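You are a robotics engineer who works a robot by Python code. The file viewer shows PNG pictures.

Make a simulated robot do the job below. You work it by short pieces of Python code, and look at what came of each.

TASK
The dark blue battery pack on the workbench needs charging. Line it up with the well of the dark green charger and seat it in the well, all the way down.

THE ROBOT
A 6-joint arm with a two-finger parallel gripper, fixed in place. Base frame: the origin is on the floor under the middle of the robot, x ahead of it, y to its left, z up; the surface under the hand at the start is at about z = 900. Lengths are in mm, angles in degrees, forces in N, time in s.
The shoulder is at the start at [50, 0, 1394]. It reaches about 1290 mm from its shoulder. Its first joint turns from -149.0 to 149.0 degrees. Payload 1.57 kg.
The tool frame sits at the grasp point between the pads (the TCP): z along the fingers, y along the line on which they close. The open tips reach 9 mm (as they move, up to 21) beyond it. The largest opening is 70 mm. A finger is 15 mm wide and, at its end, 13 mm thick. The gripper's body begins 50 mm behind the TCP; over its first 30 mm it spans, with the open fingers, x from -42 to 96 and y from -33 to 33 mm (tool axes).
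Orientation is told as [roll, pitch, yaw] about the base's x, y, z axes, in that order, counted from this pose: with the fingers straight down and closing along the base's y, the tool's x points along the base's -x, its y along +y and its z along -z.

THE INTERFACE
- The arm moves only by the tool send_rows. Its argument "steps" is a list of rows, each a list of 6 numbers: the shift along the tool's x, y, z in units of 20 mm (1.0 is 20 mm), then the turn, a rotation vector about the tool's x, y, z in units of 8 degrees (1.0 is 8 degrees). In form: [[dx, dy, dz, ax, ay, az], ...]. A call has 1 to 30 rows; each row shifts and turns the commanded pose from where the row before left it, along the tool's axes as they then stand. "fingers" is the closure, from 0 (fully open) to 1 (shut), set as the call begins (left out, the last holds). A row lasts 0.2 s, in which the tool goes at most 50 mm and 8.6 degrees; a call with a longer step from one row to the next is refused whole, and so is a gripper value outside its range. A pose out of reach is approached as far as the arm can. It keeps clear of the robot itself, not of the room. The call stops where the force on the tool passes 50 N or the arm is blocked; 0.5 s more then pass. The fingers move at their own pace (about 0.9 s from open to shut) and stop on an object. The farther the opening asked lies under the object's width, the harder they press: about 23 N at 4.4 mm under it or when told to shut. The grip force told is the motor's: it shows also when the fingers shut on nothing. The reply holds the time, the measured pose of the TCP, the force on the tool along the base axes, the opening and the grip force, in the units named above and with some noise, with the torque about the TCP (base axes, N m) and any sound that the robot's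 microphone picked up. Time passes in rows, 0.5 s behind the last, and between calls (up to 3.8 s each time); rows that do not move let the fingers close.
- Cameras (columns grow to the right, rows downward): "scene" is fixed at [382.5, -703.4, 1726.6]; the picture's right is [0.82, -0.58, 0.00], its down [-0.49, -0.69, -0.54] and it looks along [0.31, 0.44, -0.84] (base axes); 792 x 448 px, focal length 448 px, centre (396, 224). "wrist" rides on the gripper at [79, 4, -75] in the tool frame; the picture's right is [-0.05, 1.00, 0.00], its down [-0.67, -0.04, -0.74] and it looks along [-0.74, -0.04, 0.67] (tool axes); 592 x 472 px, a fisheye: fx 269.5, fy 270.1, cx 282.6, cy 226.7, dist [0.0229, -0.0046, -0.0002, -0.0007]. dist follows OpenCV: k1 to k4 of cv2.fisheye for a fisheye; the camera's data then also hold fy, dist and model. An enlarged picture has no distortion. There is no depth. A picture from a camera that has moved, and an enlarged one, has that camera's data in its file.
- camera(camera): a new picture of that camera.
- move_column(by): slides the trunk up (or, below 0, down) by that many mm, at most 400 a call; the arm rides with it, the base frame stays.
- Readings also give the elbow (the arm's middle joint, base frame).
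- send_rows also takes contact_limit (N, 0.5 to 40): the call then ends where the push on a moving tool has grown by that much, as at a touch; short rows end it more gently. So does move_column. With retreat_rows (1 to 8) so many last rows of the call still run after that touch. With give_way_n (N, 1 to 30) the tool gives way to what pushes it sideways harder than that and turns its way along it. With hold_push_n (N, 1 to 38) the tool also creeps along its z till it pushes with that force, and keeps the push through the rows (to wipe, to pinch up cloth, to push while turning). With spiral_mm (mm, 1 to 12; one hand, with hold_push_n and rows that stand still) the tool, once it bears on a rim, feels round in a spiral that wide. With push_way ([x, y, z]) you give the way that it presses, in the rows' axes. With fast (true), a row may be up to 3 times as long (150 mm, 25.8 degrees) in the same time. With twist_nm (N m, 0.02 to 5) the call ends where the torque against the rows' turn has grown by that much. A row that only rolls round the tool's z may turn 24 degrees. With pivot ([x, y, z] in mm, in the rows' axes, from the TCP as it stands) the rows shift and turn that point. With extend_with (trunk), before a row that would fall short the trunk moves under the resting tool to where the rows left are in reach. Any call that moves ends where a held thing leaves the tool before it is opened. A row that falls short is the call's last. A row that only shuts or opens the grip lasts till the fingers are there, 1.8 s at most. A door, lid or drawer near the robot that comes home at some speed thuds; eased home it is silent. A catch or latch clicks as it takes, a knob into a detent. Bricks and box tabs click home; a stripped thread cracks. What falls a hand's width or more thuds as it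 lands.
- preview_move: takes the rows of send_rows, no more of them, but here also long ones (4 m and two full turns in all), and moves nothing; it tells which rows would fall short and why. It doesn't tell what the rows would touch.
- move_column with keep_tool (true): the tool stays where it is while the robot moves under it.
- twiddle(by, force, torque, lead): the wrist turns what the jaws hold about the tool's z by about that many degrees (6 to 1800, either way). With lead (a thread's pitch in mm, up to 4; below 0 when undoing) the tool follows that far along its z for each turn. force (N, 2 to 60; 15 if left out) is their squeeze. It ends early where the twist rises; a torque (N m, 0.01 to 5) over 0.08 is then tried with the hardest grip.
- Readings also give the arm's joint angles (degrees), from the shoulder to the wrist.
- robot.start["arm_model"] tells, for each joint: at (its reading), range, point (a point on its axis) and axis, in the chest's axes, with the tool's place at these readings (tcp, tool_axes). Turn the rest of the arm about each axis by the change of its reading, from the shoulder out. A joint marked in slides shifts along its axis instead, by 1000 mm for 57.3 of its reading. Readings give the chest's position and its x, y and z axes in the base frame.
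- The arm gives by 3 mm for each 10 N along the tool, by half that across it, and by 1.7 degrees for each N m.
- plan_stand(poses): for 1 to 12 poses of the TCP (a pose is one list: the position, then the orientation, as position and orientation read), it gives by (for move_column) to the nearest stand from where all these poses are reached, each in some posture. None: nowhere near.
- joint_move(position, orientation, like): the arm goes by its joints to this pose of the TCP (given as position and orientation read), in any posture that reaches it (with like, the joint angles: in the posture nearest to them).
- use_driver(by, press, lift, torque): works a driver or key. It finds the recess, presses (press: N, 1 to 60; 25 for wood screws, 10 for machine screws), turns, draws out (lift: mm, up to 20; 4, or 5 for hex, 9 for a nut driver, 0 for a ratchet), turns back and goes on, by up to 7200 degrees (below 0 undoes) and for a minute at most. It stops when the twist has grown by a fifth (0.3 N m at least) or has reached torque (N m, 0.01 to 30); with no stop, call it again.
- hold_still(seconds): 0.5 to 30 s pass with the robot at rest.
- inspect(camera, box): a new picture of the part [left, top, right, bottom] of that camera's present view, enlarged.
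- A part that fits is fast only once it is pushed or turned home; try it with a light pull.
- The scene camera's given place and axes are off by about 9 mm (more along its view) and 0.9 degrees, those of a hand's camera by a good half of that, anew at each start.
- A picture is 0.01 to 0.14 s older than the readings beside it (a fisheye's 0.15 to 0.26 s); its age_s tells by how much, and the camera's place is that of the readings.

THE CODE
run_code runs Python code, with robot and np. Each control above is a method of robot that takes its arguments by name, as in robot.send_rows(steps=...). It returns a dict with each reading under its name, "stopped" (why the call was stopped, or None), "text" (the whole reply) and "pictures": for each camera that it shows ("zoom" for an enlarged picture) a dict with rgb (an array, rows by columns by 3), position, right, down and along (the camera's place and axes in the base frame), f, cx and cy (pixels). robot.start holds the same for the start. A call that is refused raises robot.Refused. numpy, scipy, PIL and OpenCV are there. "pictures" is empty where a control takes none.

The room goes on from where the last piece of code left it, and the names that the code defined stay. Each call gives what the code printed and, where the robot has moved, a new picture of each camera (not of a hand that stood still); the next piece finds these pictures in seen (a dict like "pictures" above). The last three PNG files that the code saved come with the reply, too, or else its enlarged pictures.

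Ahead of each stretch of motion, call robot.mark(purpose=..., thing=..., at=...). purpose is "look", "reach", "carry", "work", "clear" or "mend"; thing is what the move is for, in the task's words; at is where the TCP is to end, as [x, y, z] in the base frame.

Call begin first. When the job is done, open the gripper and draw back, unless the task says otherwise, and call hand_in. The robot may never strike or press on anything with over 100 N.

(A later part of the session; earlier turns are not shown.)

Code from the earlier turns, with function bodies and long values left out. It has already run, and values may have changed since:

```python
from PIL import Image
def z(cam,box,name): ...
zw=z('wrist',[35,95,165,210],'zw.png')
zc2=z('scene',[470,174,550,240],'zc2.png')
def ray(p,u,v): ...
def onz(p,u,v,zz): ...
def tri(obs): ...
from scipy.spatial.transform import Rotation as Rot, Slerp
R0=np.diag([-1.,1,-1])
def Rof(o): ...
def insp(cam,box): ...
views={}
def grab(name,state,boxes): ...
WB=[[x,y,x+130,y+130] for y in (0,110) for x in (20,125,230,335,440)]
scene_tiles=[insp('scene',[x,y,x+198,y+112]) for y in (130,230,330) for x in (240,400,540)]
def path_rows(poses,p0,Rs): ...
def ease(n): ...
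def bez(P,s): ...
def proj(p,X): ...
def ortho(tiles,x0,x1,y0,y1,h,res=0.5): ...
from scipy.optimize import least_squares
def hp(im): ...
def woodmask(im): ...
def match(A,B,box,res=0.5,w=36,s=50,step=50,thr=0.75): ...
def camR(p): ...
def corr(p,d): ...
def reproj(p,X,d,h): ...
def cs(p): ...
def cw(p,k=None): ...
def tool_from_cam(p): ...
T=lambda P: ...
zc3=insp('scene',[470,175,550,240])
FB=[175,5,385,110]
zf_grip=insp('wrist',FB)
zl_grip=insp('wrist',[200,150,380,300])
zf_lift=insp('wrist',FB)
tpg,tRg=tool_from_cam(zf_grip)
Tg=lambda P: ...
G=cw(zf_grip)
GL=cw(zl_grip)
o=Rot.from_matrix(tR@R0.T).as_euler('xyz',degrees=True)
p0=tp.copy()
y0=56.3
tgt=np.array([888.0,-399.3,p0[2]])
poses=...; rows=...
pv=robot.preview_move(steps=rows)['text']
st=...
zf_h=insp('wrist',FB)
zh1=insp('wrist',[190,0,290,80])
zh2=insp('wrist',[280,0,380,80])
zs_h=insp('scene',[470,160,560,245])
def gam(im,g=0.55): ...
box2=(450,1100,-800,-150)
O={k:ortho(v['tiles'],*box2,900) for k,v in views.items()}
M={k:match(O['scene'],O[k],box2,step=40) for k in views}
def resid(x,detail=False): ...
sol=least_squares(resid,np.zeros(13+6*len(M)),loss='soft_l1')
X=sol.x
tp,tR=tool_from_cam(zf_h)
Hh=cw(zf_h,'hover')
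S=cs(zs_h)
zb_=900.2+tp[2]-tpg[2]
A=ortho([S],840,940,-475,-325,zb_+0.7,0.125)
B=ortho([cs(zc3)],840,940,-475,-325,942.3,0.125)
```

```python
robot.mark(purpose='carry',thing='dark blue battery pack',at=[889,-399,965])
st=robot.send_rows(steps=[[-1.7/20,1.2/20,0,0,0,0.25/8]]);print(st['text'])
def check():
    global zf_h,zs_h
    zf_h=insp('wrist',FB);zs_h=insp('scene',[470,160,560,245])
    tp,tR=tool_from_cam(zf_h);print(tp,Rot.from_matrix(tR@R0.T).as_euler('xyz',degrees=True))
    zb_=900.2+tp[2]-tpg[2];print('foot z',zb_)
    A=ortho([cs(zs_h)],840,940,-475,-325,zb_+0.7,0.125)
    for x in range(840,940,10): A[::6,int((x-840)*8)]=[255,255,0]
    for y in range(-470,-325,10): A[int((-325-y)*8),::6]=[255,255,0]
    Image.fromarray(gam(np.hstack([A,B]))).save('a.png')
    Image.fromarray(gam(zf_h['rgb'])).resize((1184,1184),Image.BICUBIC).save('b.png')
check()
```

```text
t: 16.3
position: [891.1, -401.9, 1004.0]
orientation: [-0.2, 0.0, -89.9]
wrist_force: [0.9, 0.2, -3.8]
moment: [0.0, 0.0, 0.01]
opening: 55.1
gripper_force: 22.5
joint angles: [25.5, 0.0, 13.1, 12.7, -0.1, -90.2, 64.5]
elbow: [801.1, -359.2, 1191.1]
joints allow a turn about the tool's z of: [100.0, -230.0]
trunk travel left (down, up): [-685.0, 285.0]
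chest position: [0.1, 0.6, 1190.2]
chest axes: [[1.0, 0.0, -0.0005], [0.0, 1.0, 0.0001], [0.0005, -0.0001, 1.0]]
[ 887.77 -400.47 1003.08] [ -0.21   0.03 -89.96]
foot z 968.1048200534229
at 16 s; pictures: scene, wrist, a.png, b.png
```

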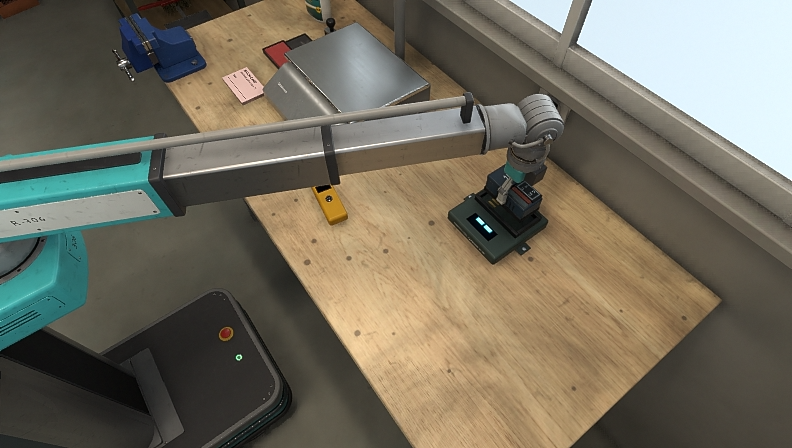

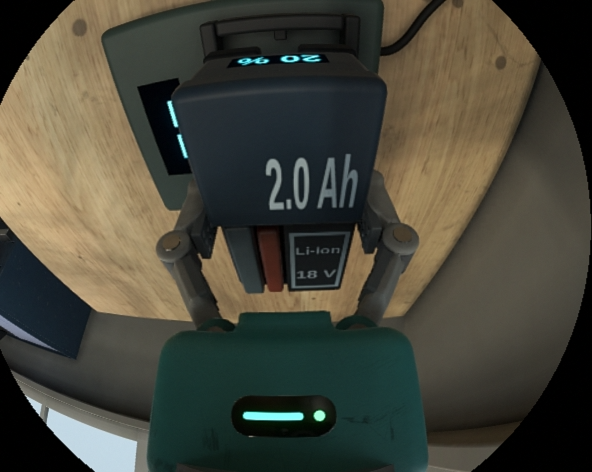

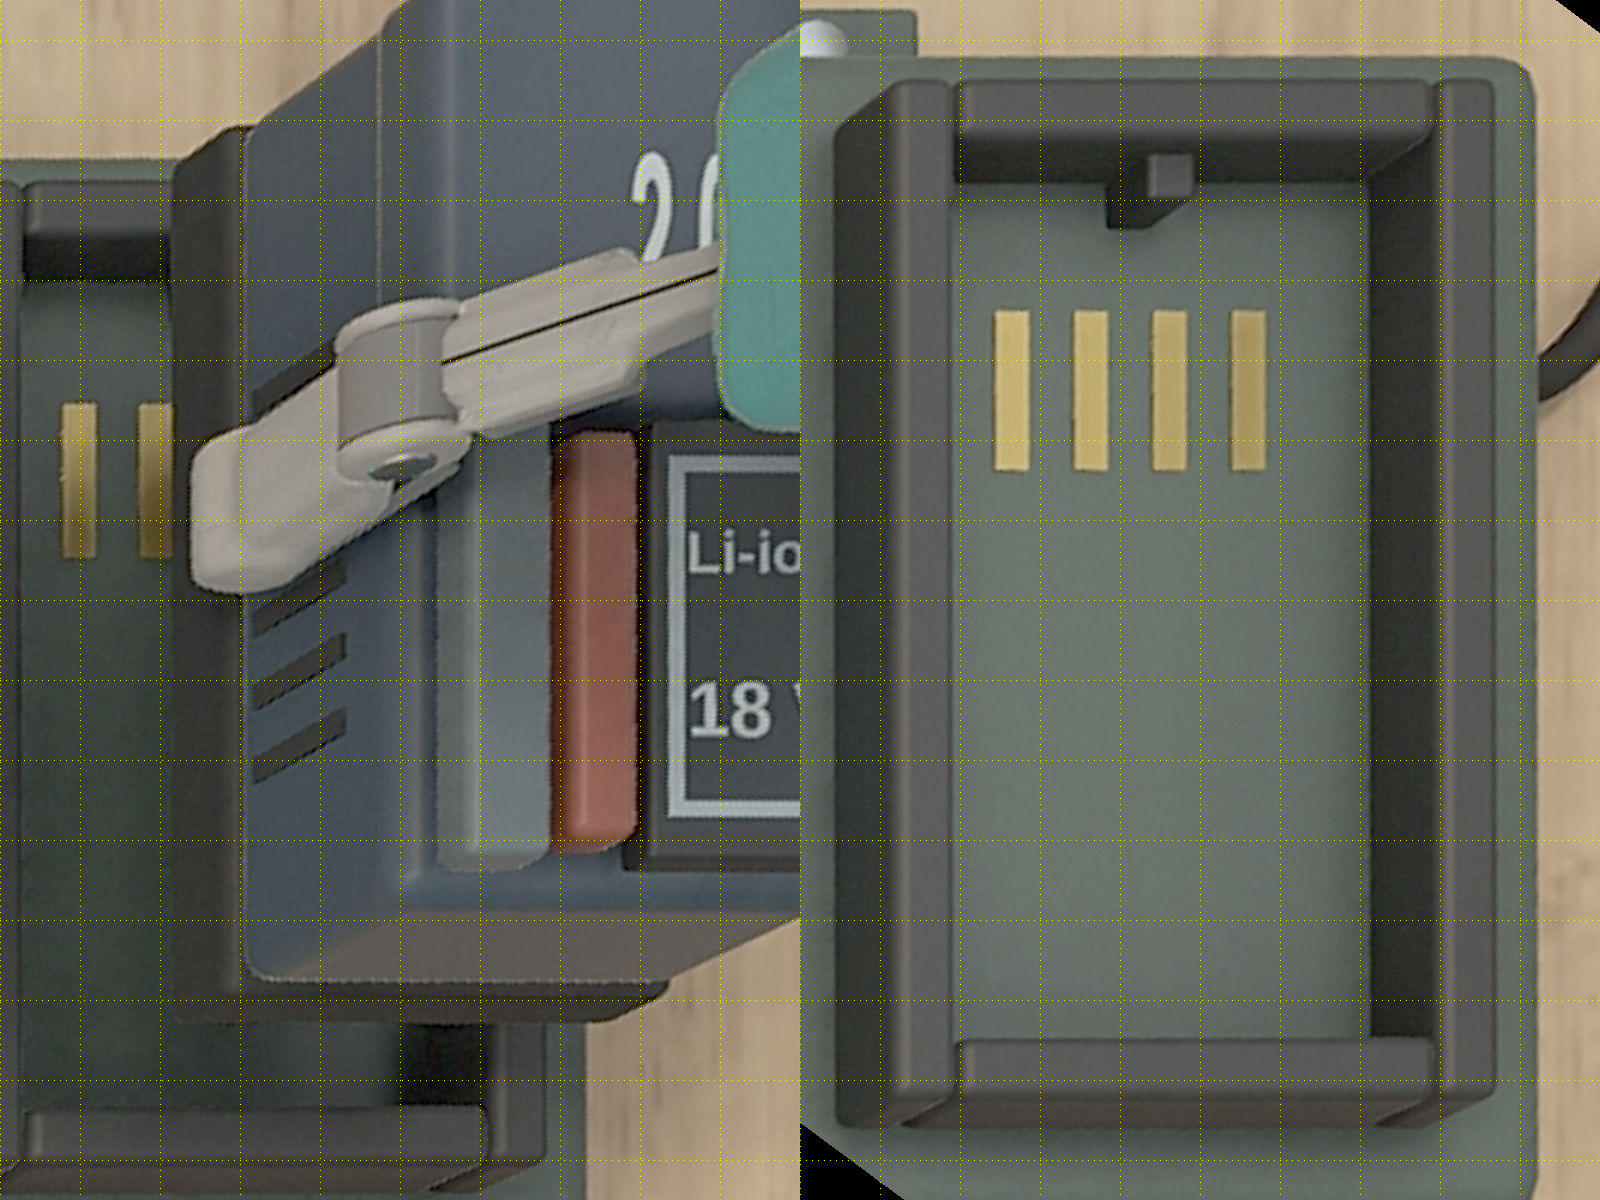

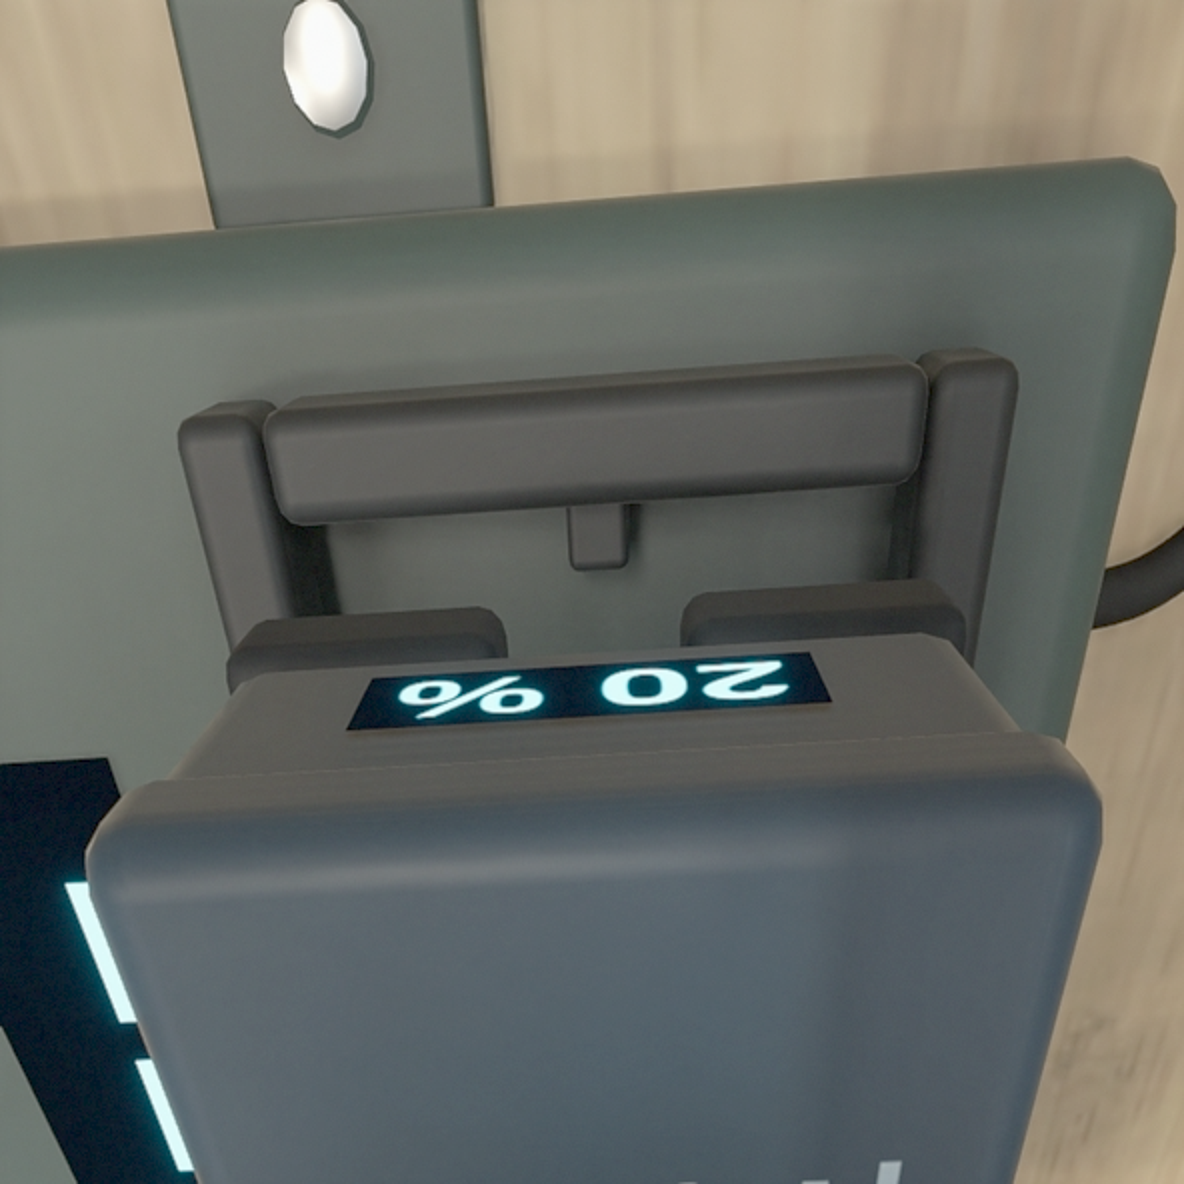

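```python
st=robot.move_column(by=-44,contact_limit=12);print(st['text'])
check()
```

```text
t: 19.3
position: [889.9, -400.2, 967.6]
orientation: [0.1, 0.0, -90.0]
wrist_force: [-0.3, 0.2, -3.3]
moment: [0.02, -0.03, -0.01]
opening: 55.1
gripper_force: 22.9
joint angles: [25.5, 0.0, 13.1, 12.7, 0.1, -90.0, 64.4]
elbow: [799.2, -358.9, 1154.3]
trunk travel left (down, up): [-647.0, 323.0]
chest position: [-0.5, 0.3, 1153.4]
chest axes: [[1.0, 0.0, -0.0001], [0.0, 1.0, -0.0001], [0.0001, 0.0001, 1.0]]
stopped: the force on the tool changed by as much as was asked; the commanded pose is now the measured one
[ 888.8  -400.48  966.56] [  0.15   0.02 -89.99]
foot z 931.5871321750354
at 19 s; pictures: scene, wrist, a.png, b.png
```

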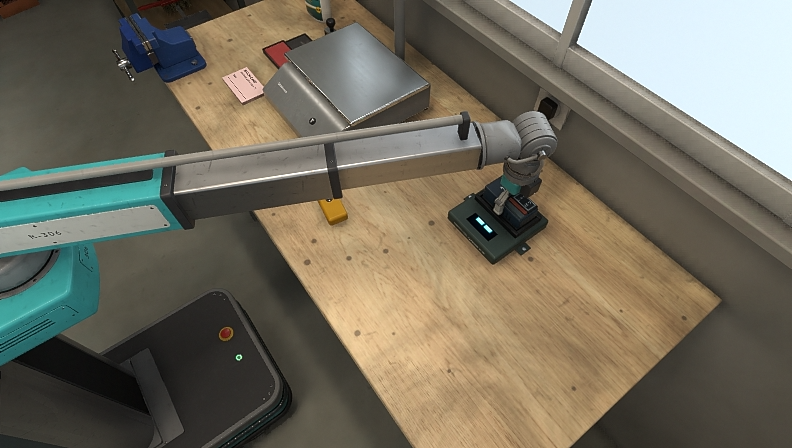

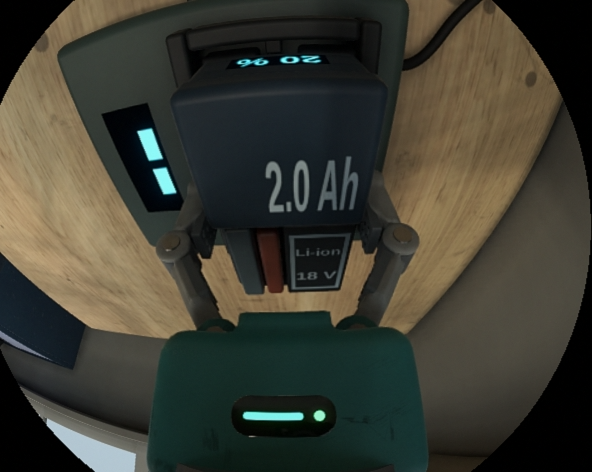

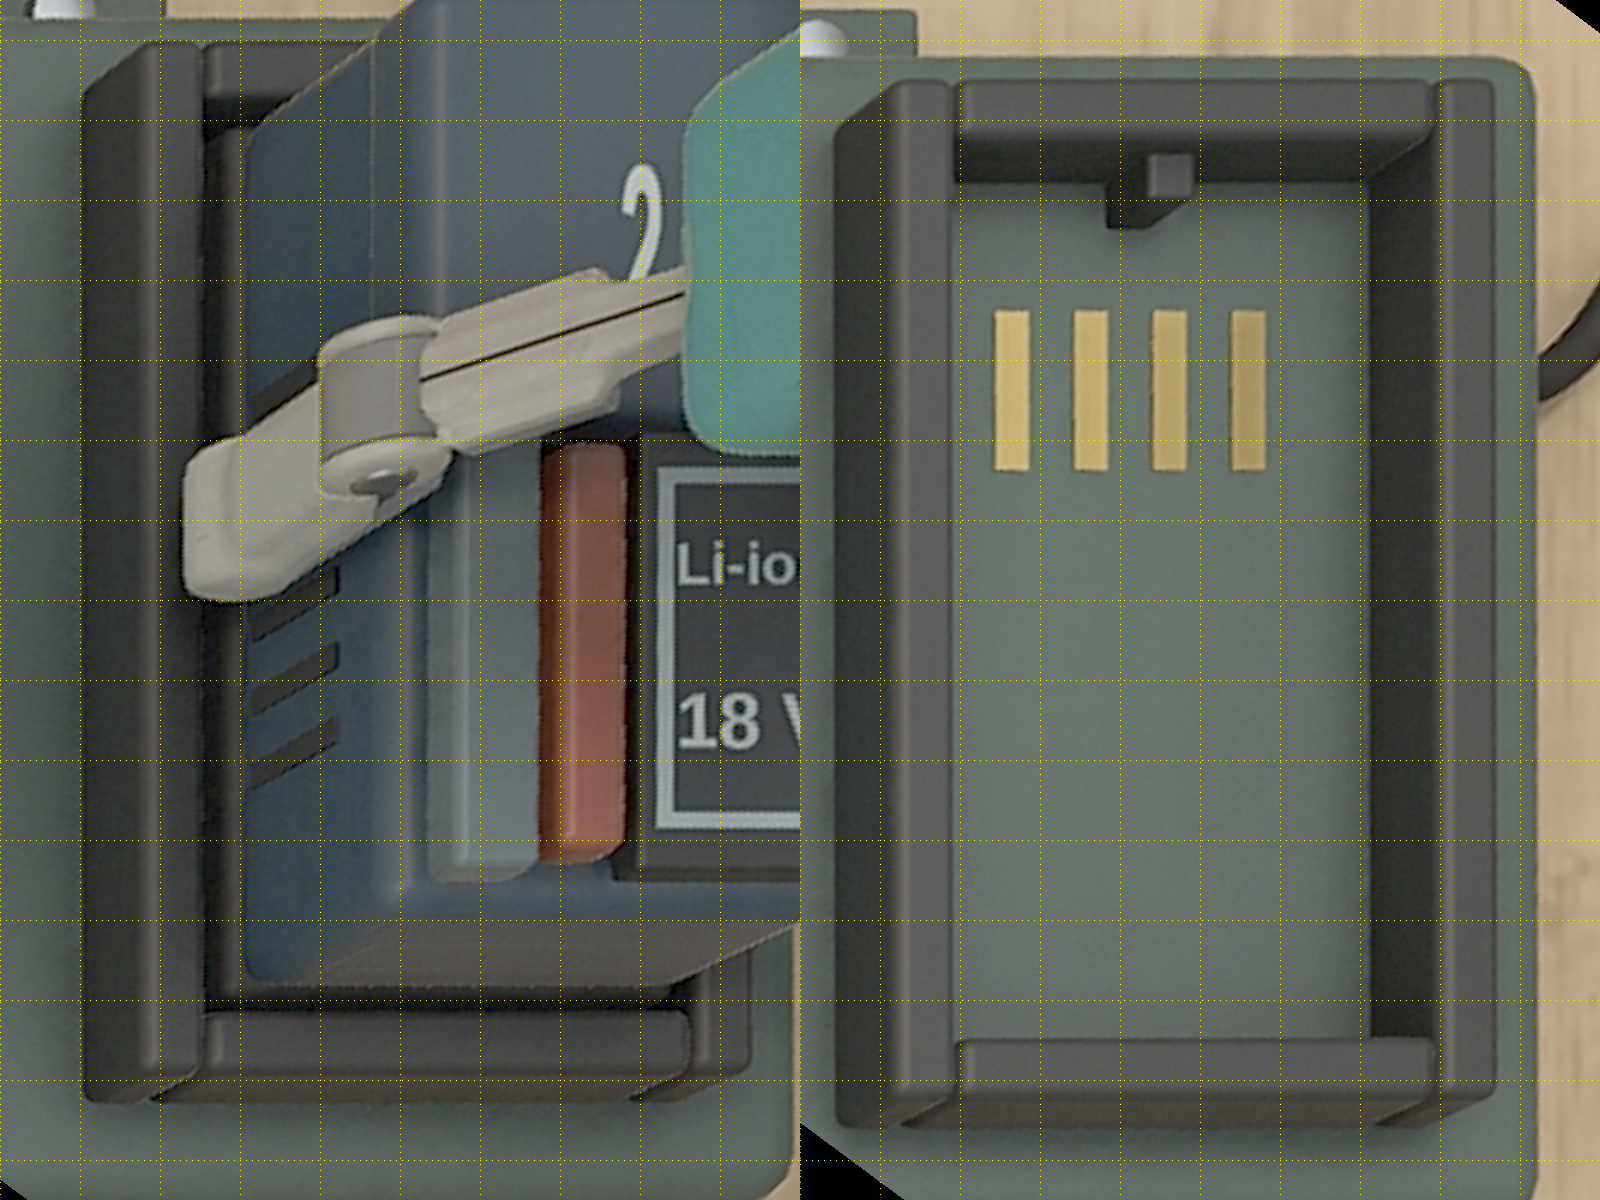

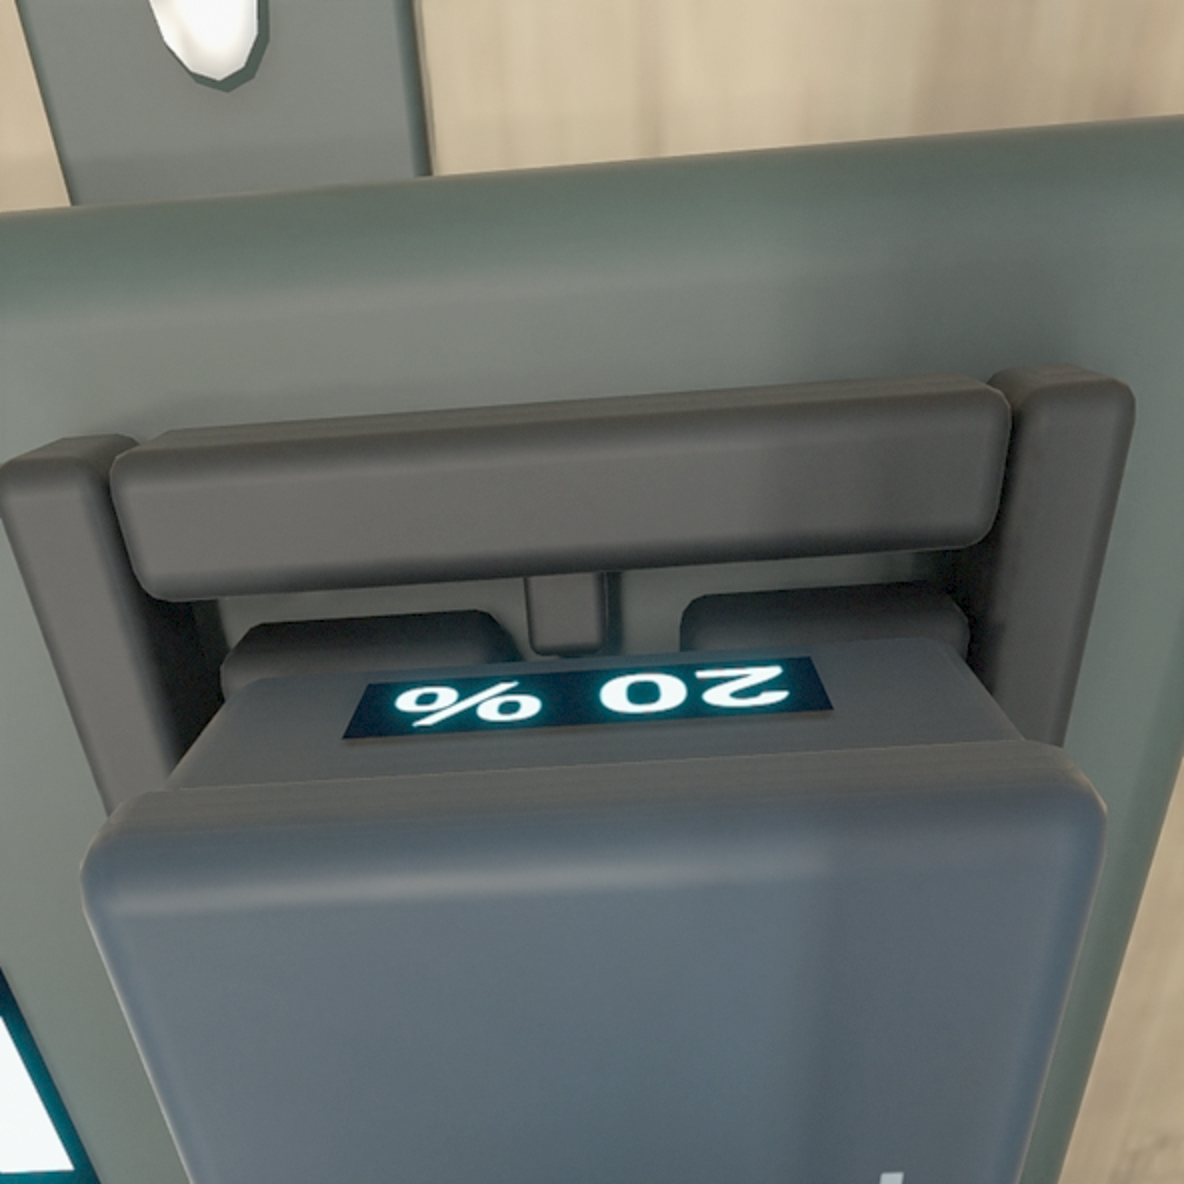

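```python
robot.mark(purpose='work',thing='dark blue battery pack',at=[889,-399,964])
zs_prev=zs_h
st=robot.move_column(by=-5,contact_limit=28);print(st['text'])
check()
```

```text
t: 20.6
position: [892.5, -402.5, 965.0]
orientation: [0.2, 0.2, -89.9]
wrist_force: [0.2, -0.9, 5.6]
moment: [0.08, -0.1, 0.02]
opening: 55.1
gripper_force: 23.0
joint angles: [25.6, 0.0, 13.2, 12.8, 0.3, -89.9, 64.4]
elbow: [799.5, -355.7, 1149.2]
trunk travel left (down, up): [-644.0, 326.0]
chest position: [-0.7, 1.9, 1150.0]
chest axes: [[1.0, 0.0, 0.0003], [0.0, 1.0, -0.0001], [-0.0003, 0.0001, 1.0]]
stopped: the force on the tool changed by as much as was asked; the commanded pose is now the measured one
[ 889.84 -401.97  964.44] [  0.15   0.18 -89.97]
foot z 929.4684236015854
at 21 s; pictures: scene, wrist, a.png, b.png
```

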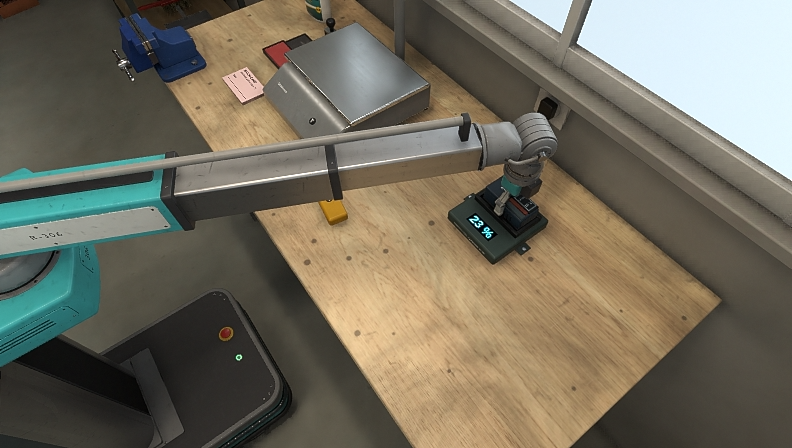

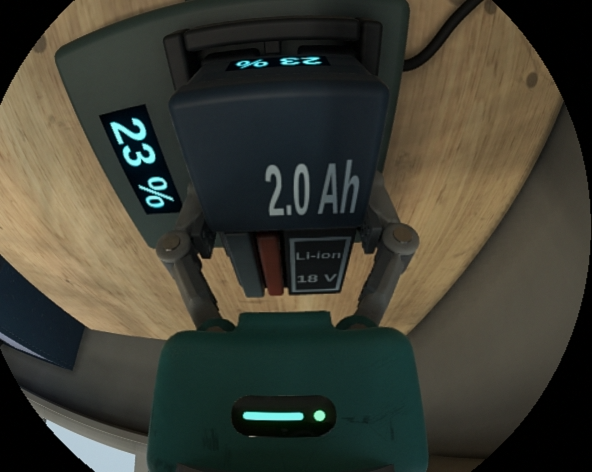

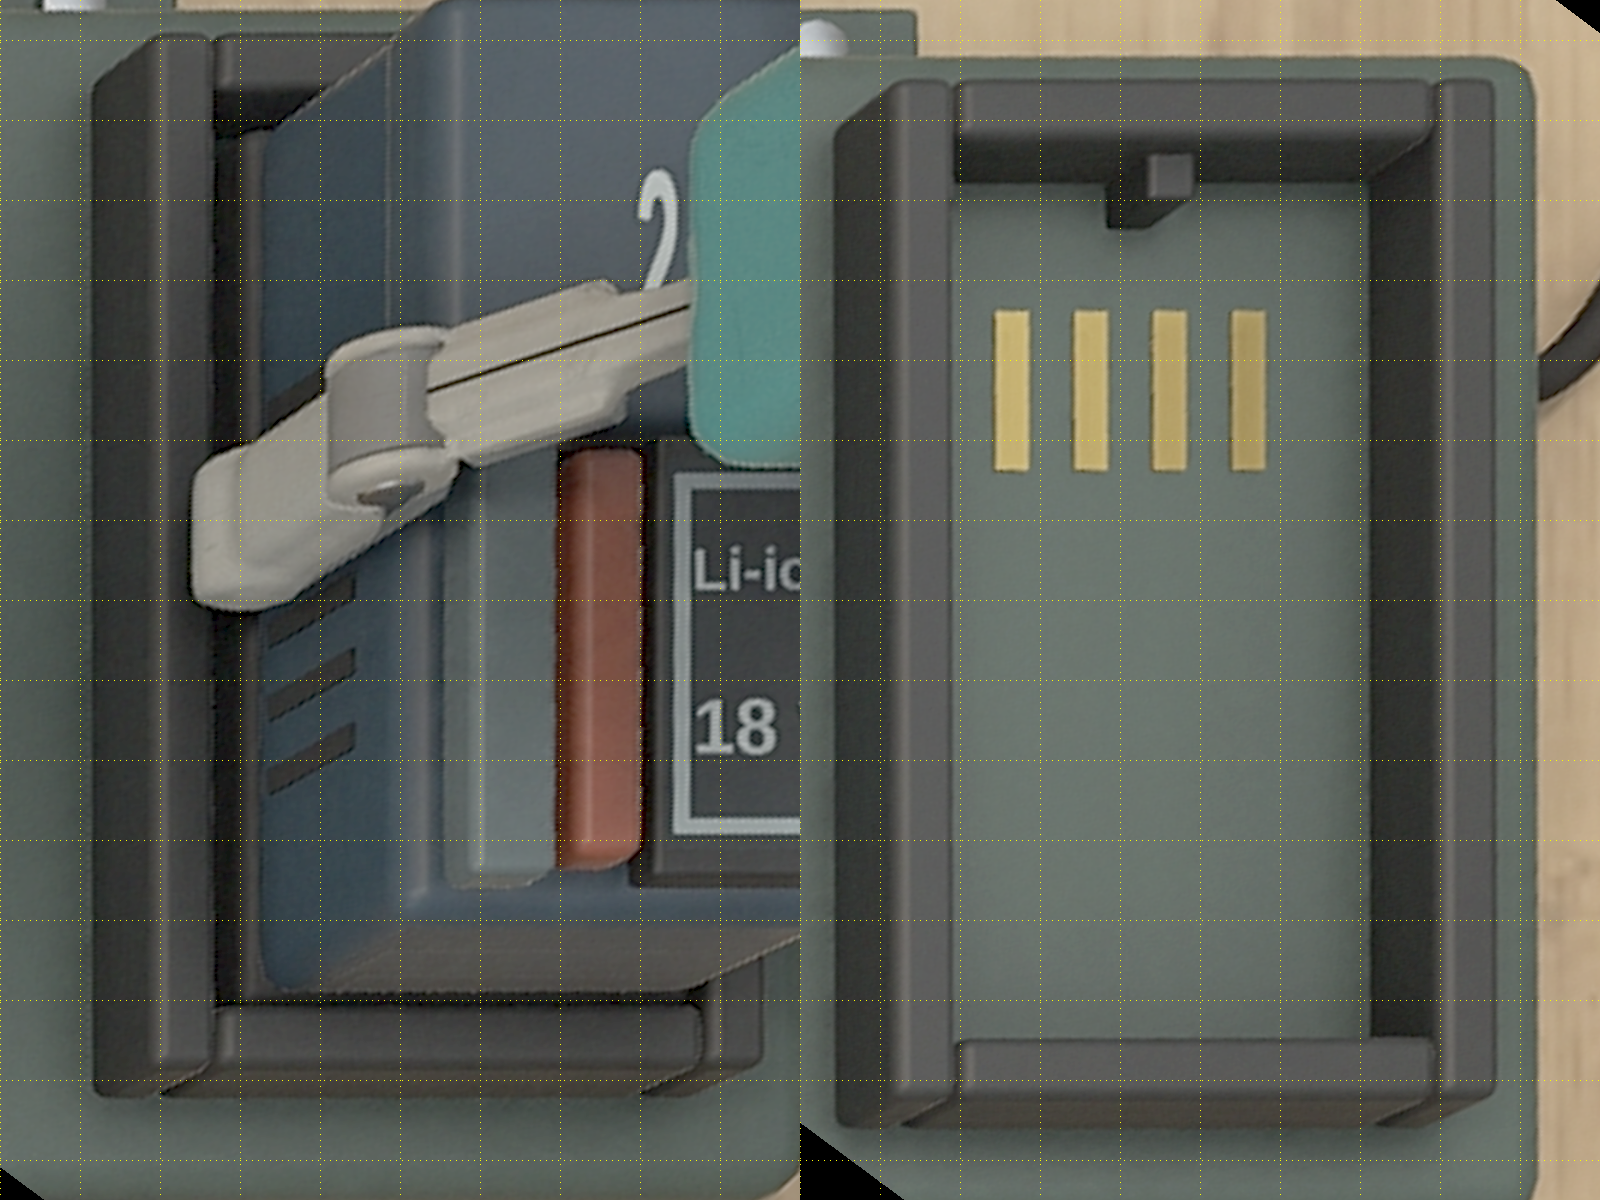

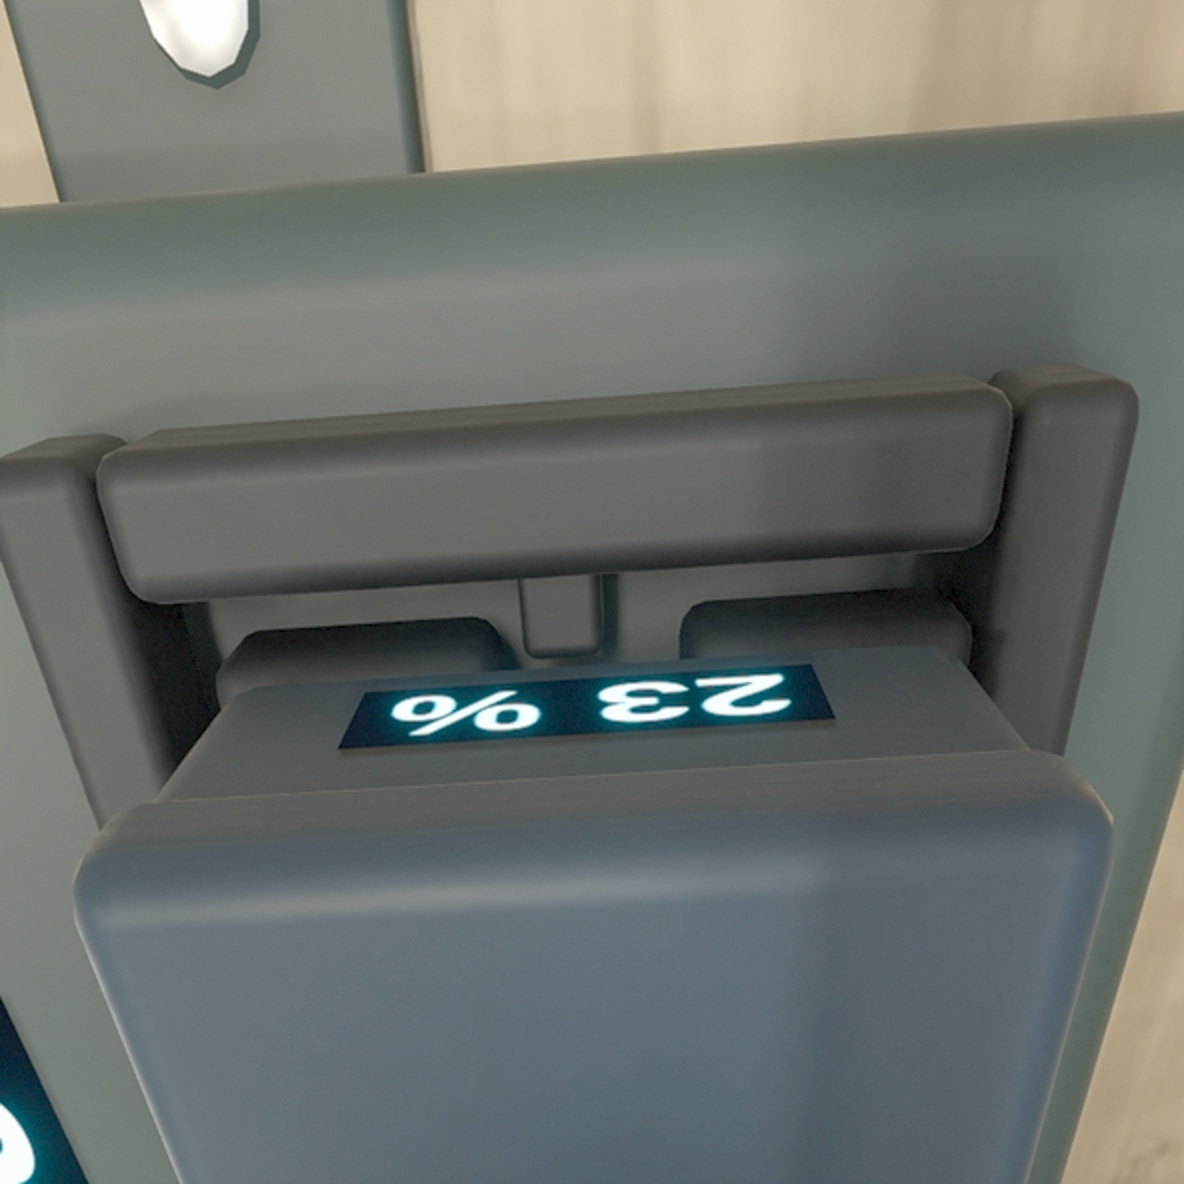

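```python
robot.mark(purpose='clear',thing='dark blue battery pack',at=[890,-400,1075])
st=robot.send_rows(steps=[[0]*6],fingers=0);print(st['text'])
if st['opening']>66:
    st=robot.move_column(by=110);print(st['text'])
ze=insp('scene',[440,165,560,265]);zwe=insp('wrist',[110,0,390,210]);zwl=insp('wrist',[230,110,340,210])
Image.fromarray(gam(ze['rgb'],0.7)).resize((1584,896),Image.BICUBIC).save('a.png');Image.fromarray(gam(zwe['rgb'],0.7)).save('b.png');Image.fromarray(gam(zwl['rgb'],0.7)).save('c.png')
```

```text
t: 22.1
position: [892.8, -402.7, 964.9]
orientation: [0.0, 0.1, -89.9]
wrist_force: [-0.7, -0.7, -0.5]
mean force: [-0.17, 0.18, -0.68]
moment: [0.01, -0.03, -0.01]
opening: 69.7
gripper_force: 0.1
joint angles: [25.5, 0.0, 13.2, 12.8, 0.1, -90.0, 64.4]
elbow: [803.7, -356.2, 1148.0]
joints allow a turn about the tool's z of: [100.0, -230.0]
trunk travel left (down, up): [-645.0, 325.0]
chest position: [-0.2, 1.7, 1150.4]
chest axes: [[1.0, 0.0, -0.0002], [0.0, 1.0, 0.0], [0.0002, 0.0, 1.0]]
t: 23.9
position: [891.6, -402.7, 1072.7]
orientation: [0.0, 0.1, -89.9]
wrist_force: [0.4, -0.6, -0.7]
moment: [-0.01, 0.01, 0.02]
opening: 69.7
gripper_force: 0.0
joint angles: [25.5, 0.0, 13.2, 12.8, 0.1, -90.0, 64.4]
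elbow: [802.7, -363.5, 1258.8]
trunk travel left (down, up): [-755.0, 215.0]
chest position: [1.3, -0.7, 1260.2]
chest axes: [[1.0, 0.0, -0.0003], [0.0, 1.0, 0.0001], [0.0003, -0.0001, 1.0]]
at 24 s; pictures: scene, wrist, a.png, b.png, c.png
```

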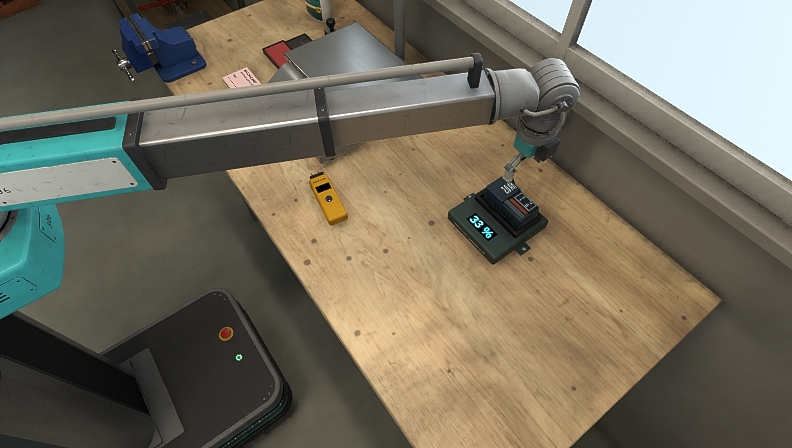

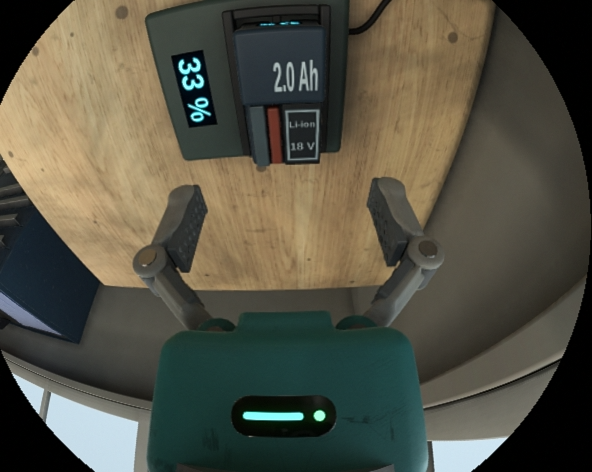

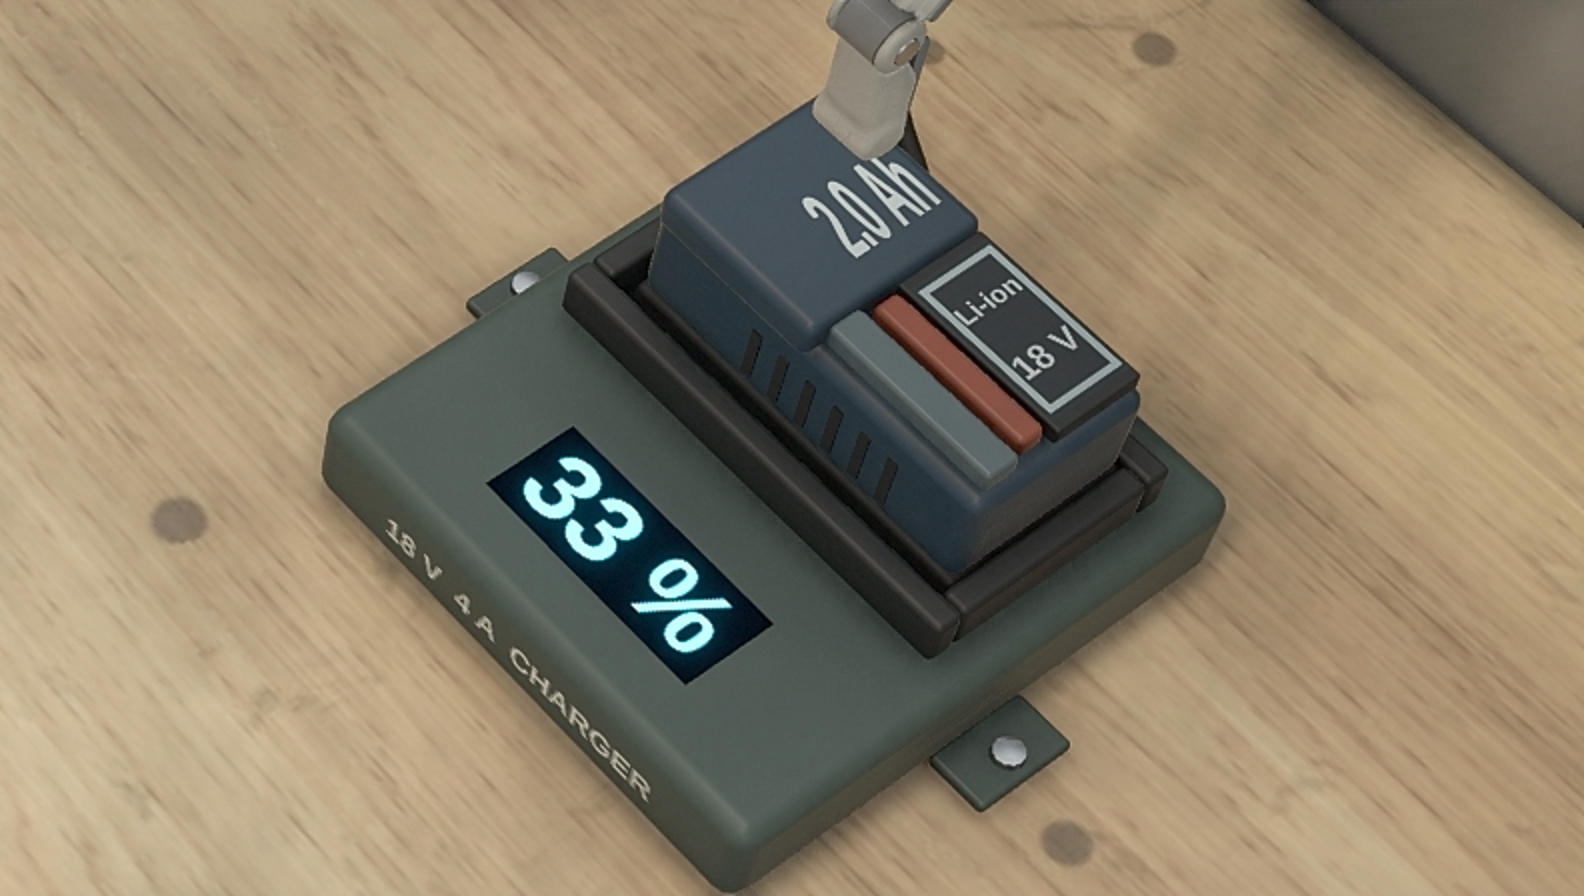

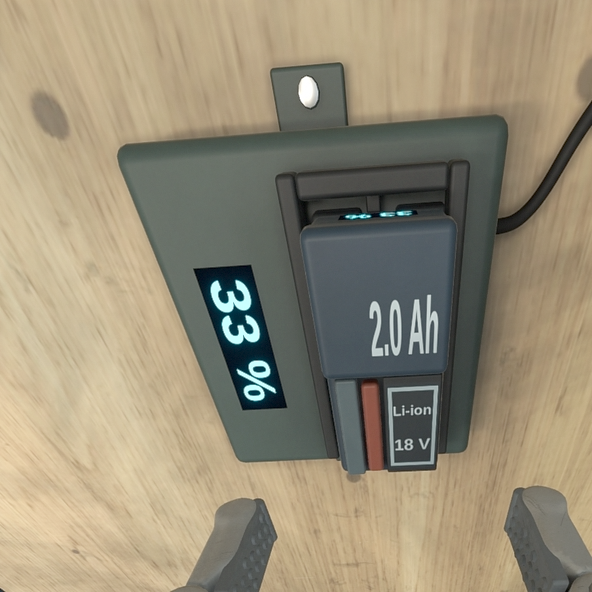

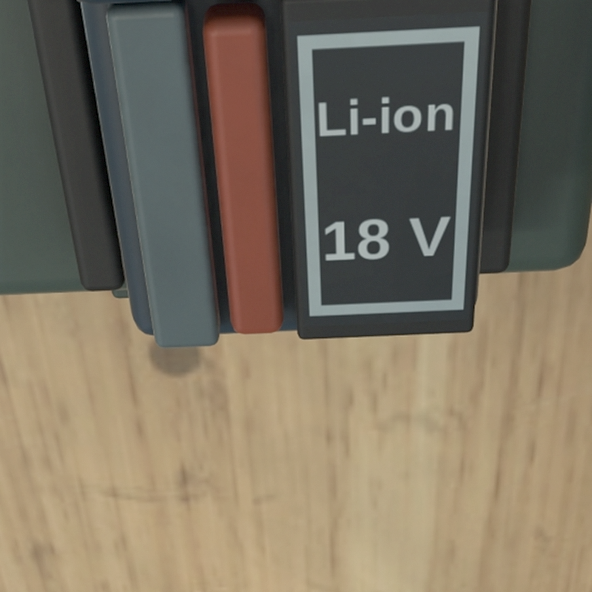

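```python
S=cs(ze);Wl=cw(zwl);We=cw(zwe)
for a,b in [((917,291),(297,36)),((991,245),(480,27)),((1052,415),(309,316)),((1123,367),(464,310))]:
    print('label',tri([(S,a[0]/2,a[1]/2),(Wl,*b)]))
for a,b in [((486,484),(193,268)),((573,427),(251,265)),((773,624),(287,408)),((687,685),(243,410))]:
    print('deck',tri([(S,a[0]/2,a[1]/2),(We,*b)]))
```

```text
label (array([ 890.73, -403.92,  979.22]), [np.float64(0.08589992441739386), np.float64(0.08589992441750514)])
label (array([ 913.84, -404.3 ,  978.84]), [np.float64(0.1762572944077461), np.float64(0.17625729440783106)])
label (array([ 891.01, -446.51,  978.02]), [np.float64(0.3454783144884714), np.float64(0.34547831448804267)])
label (array([ 913.97, -446.65,  977.68]), [np.float64(0.1215115270799794), np.float64(0.12151152707993158)])
deck (array([ 801.51, -364.7 ,  931.39]), [np.float64(0.19283450546058772), np.float64(0.19283450546055364)])
deck (array([ 829.01, -364.85,  931.62]), [np.float64(0.29824682009286185), np.float64(0.2982468200926796)])
deck (array([ 829.01, -433.97,  931.75]), [np.float64(0.10995922431221934), np.float64(0.10995922431233848)])
deck (array([ 801.94, -434.13,  931.35]), [np.float64(0.03535689052271304), np.float64(0.035356890522667016)])
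at 24 s; pictures: none, as the robot has not moved
```

Request:
hand_in()

```text
Handed in.
```

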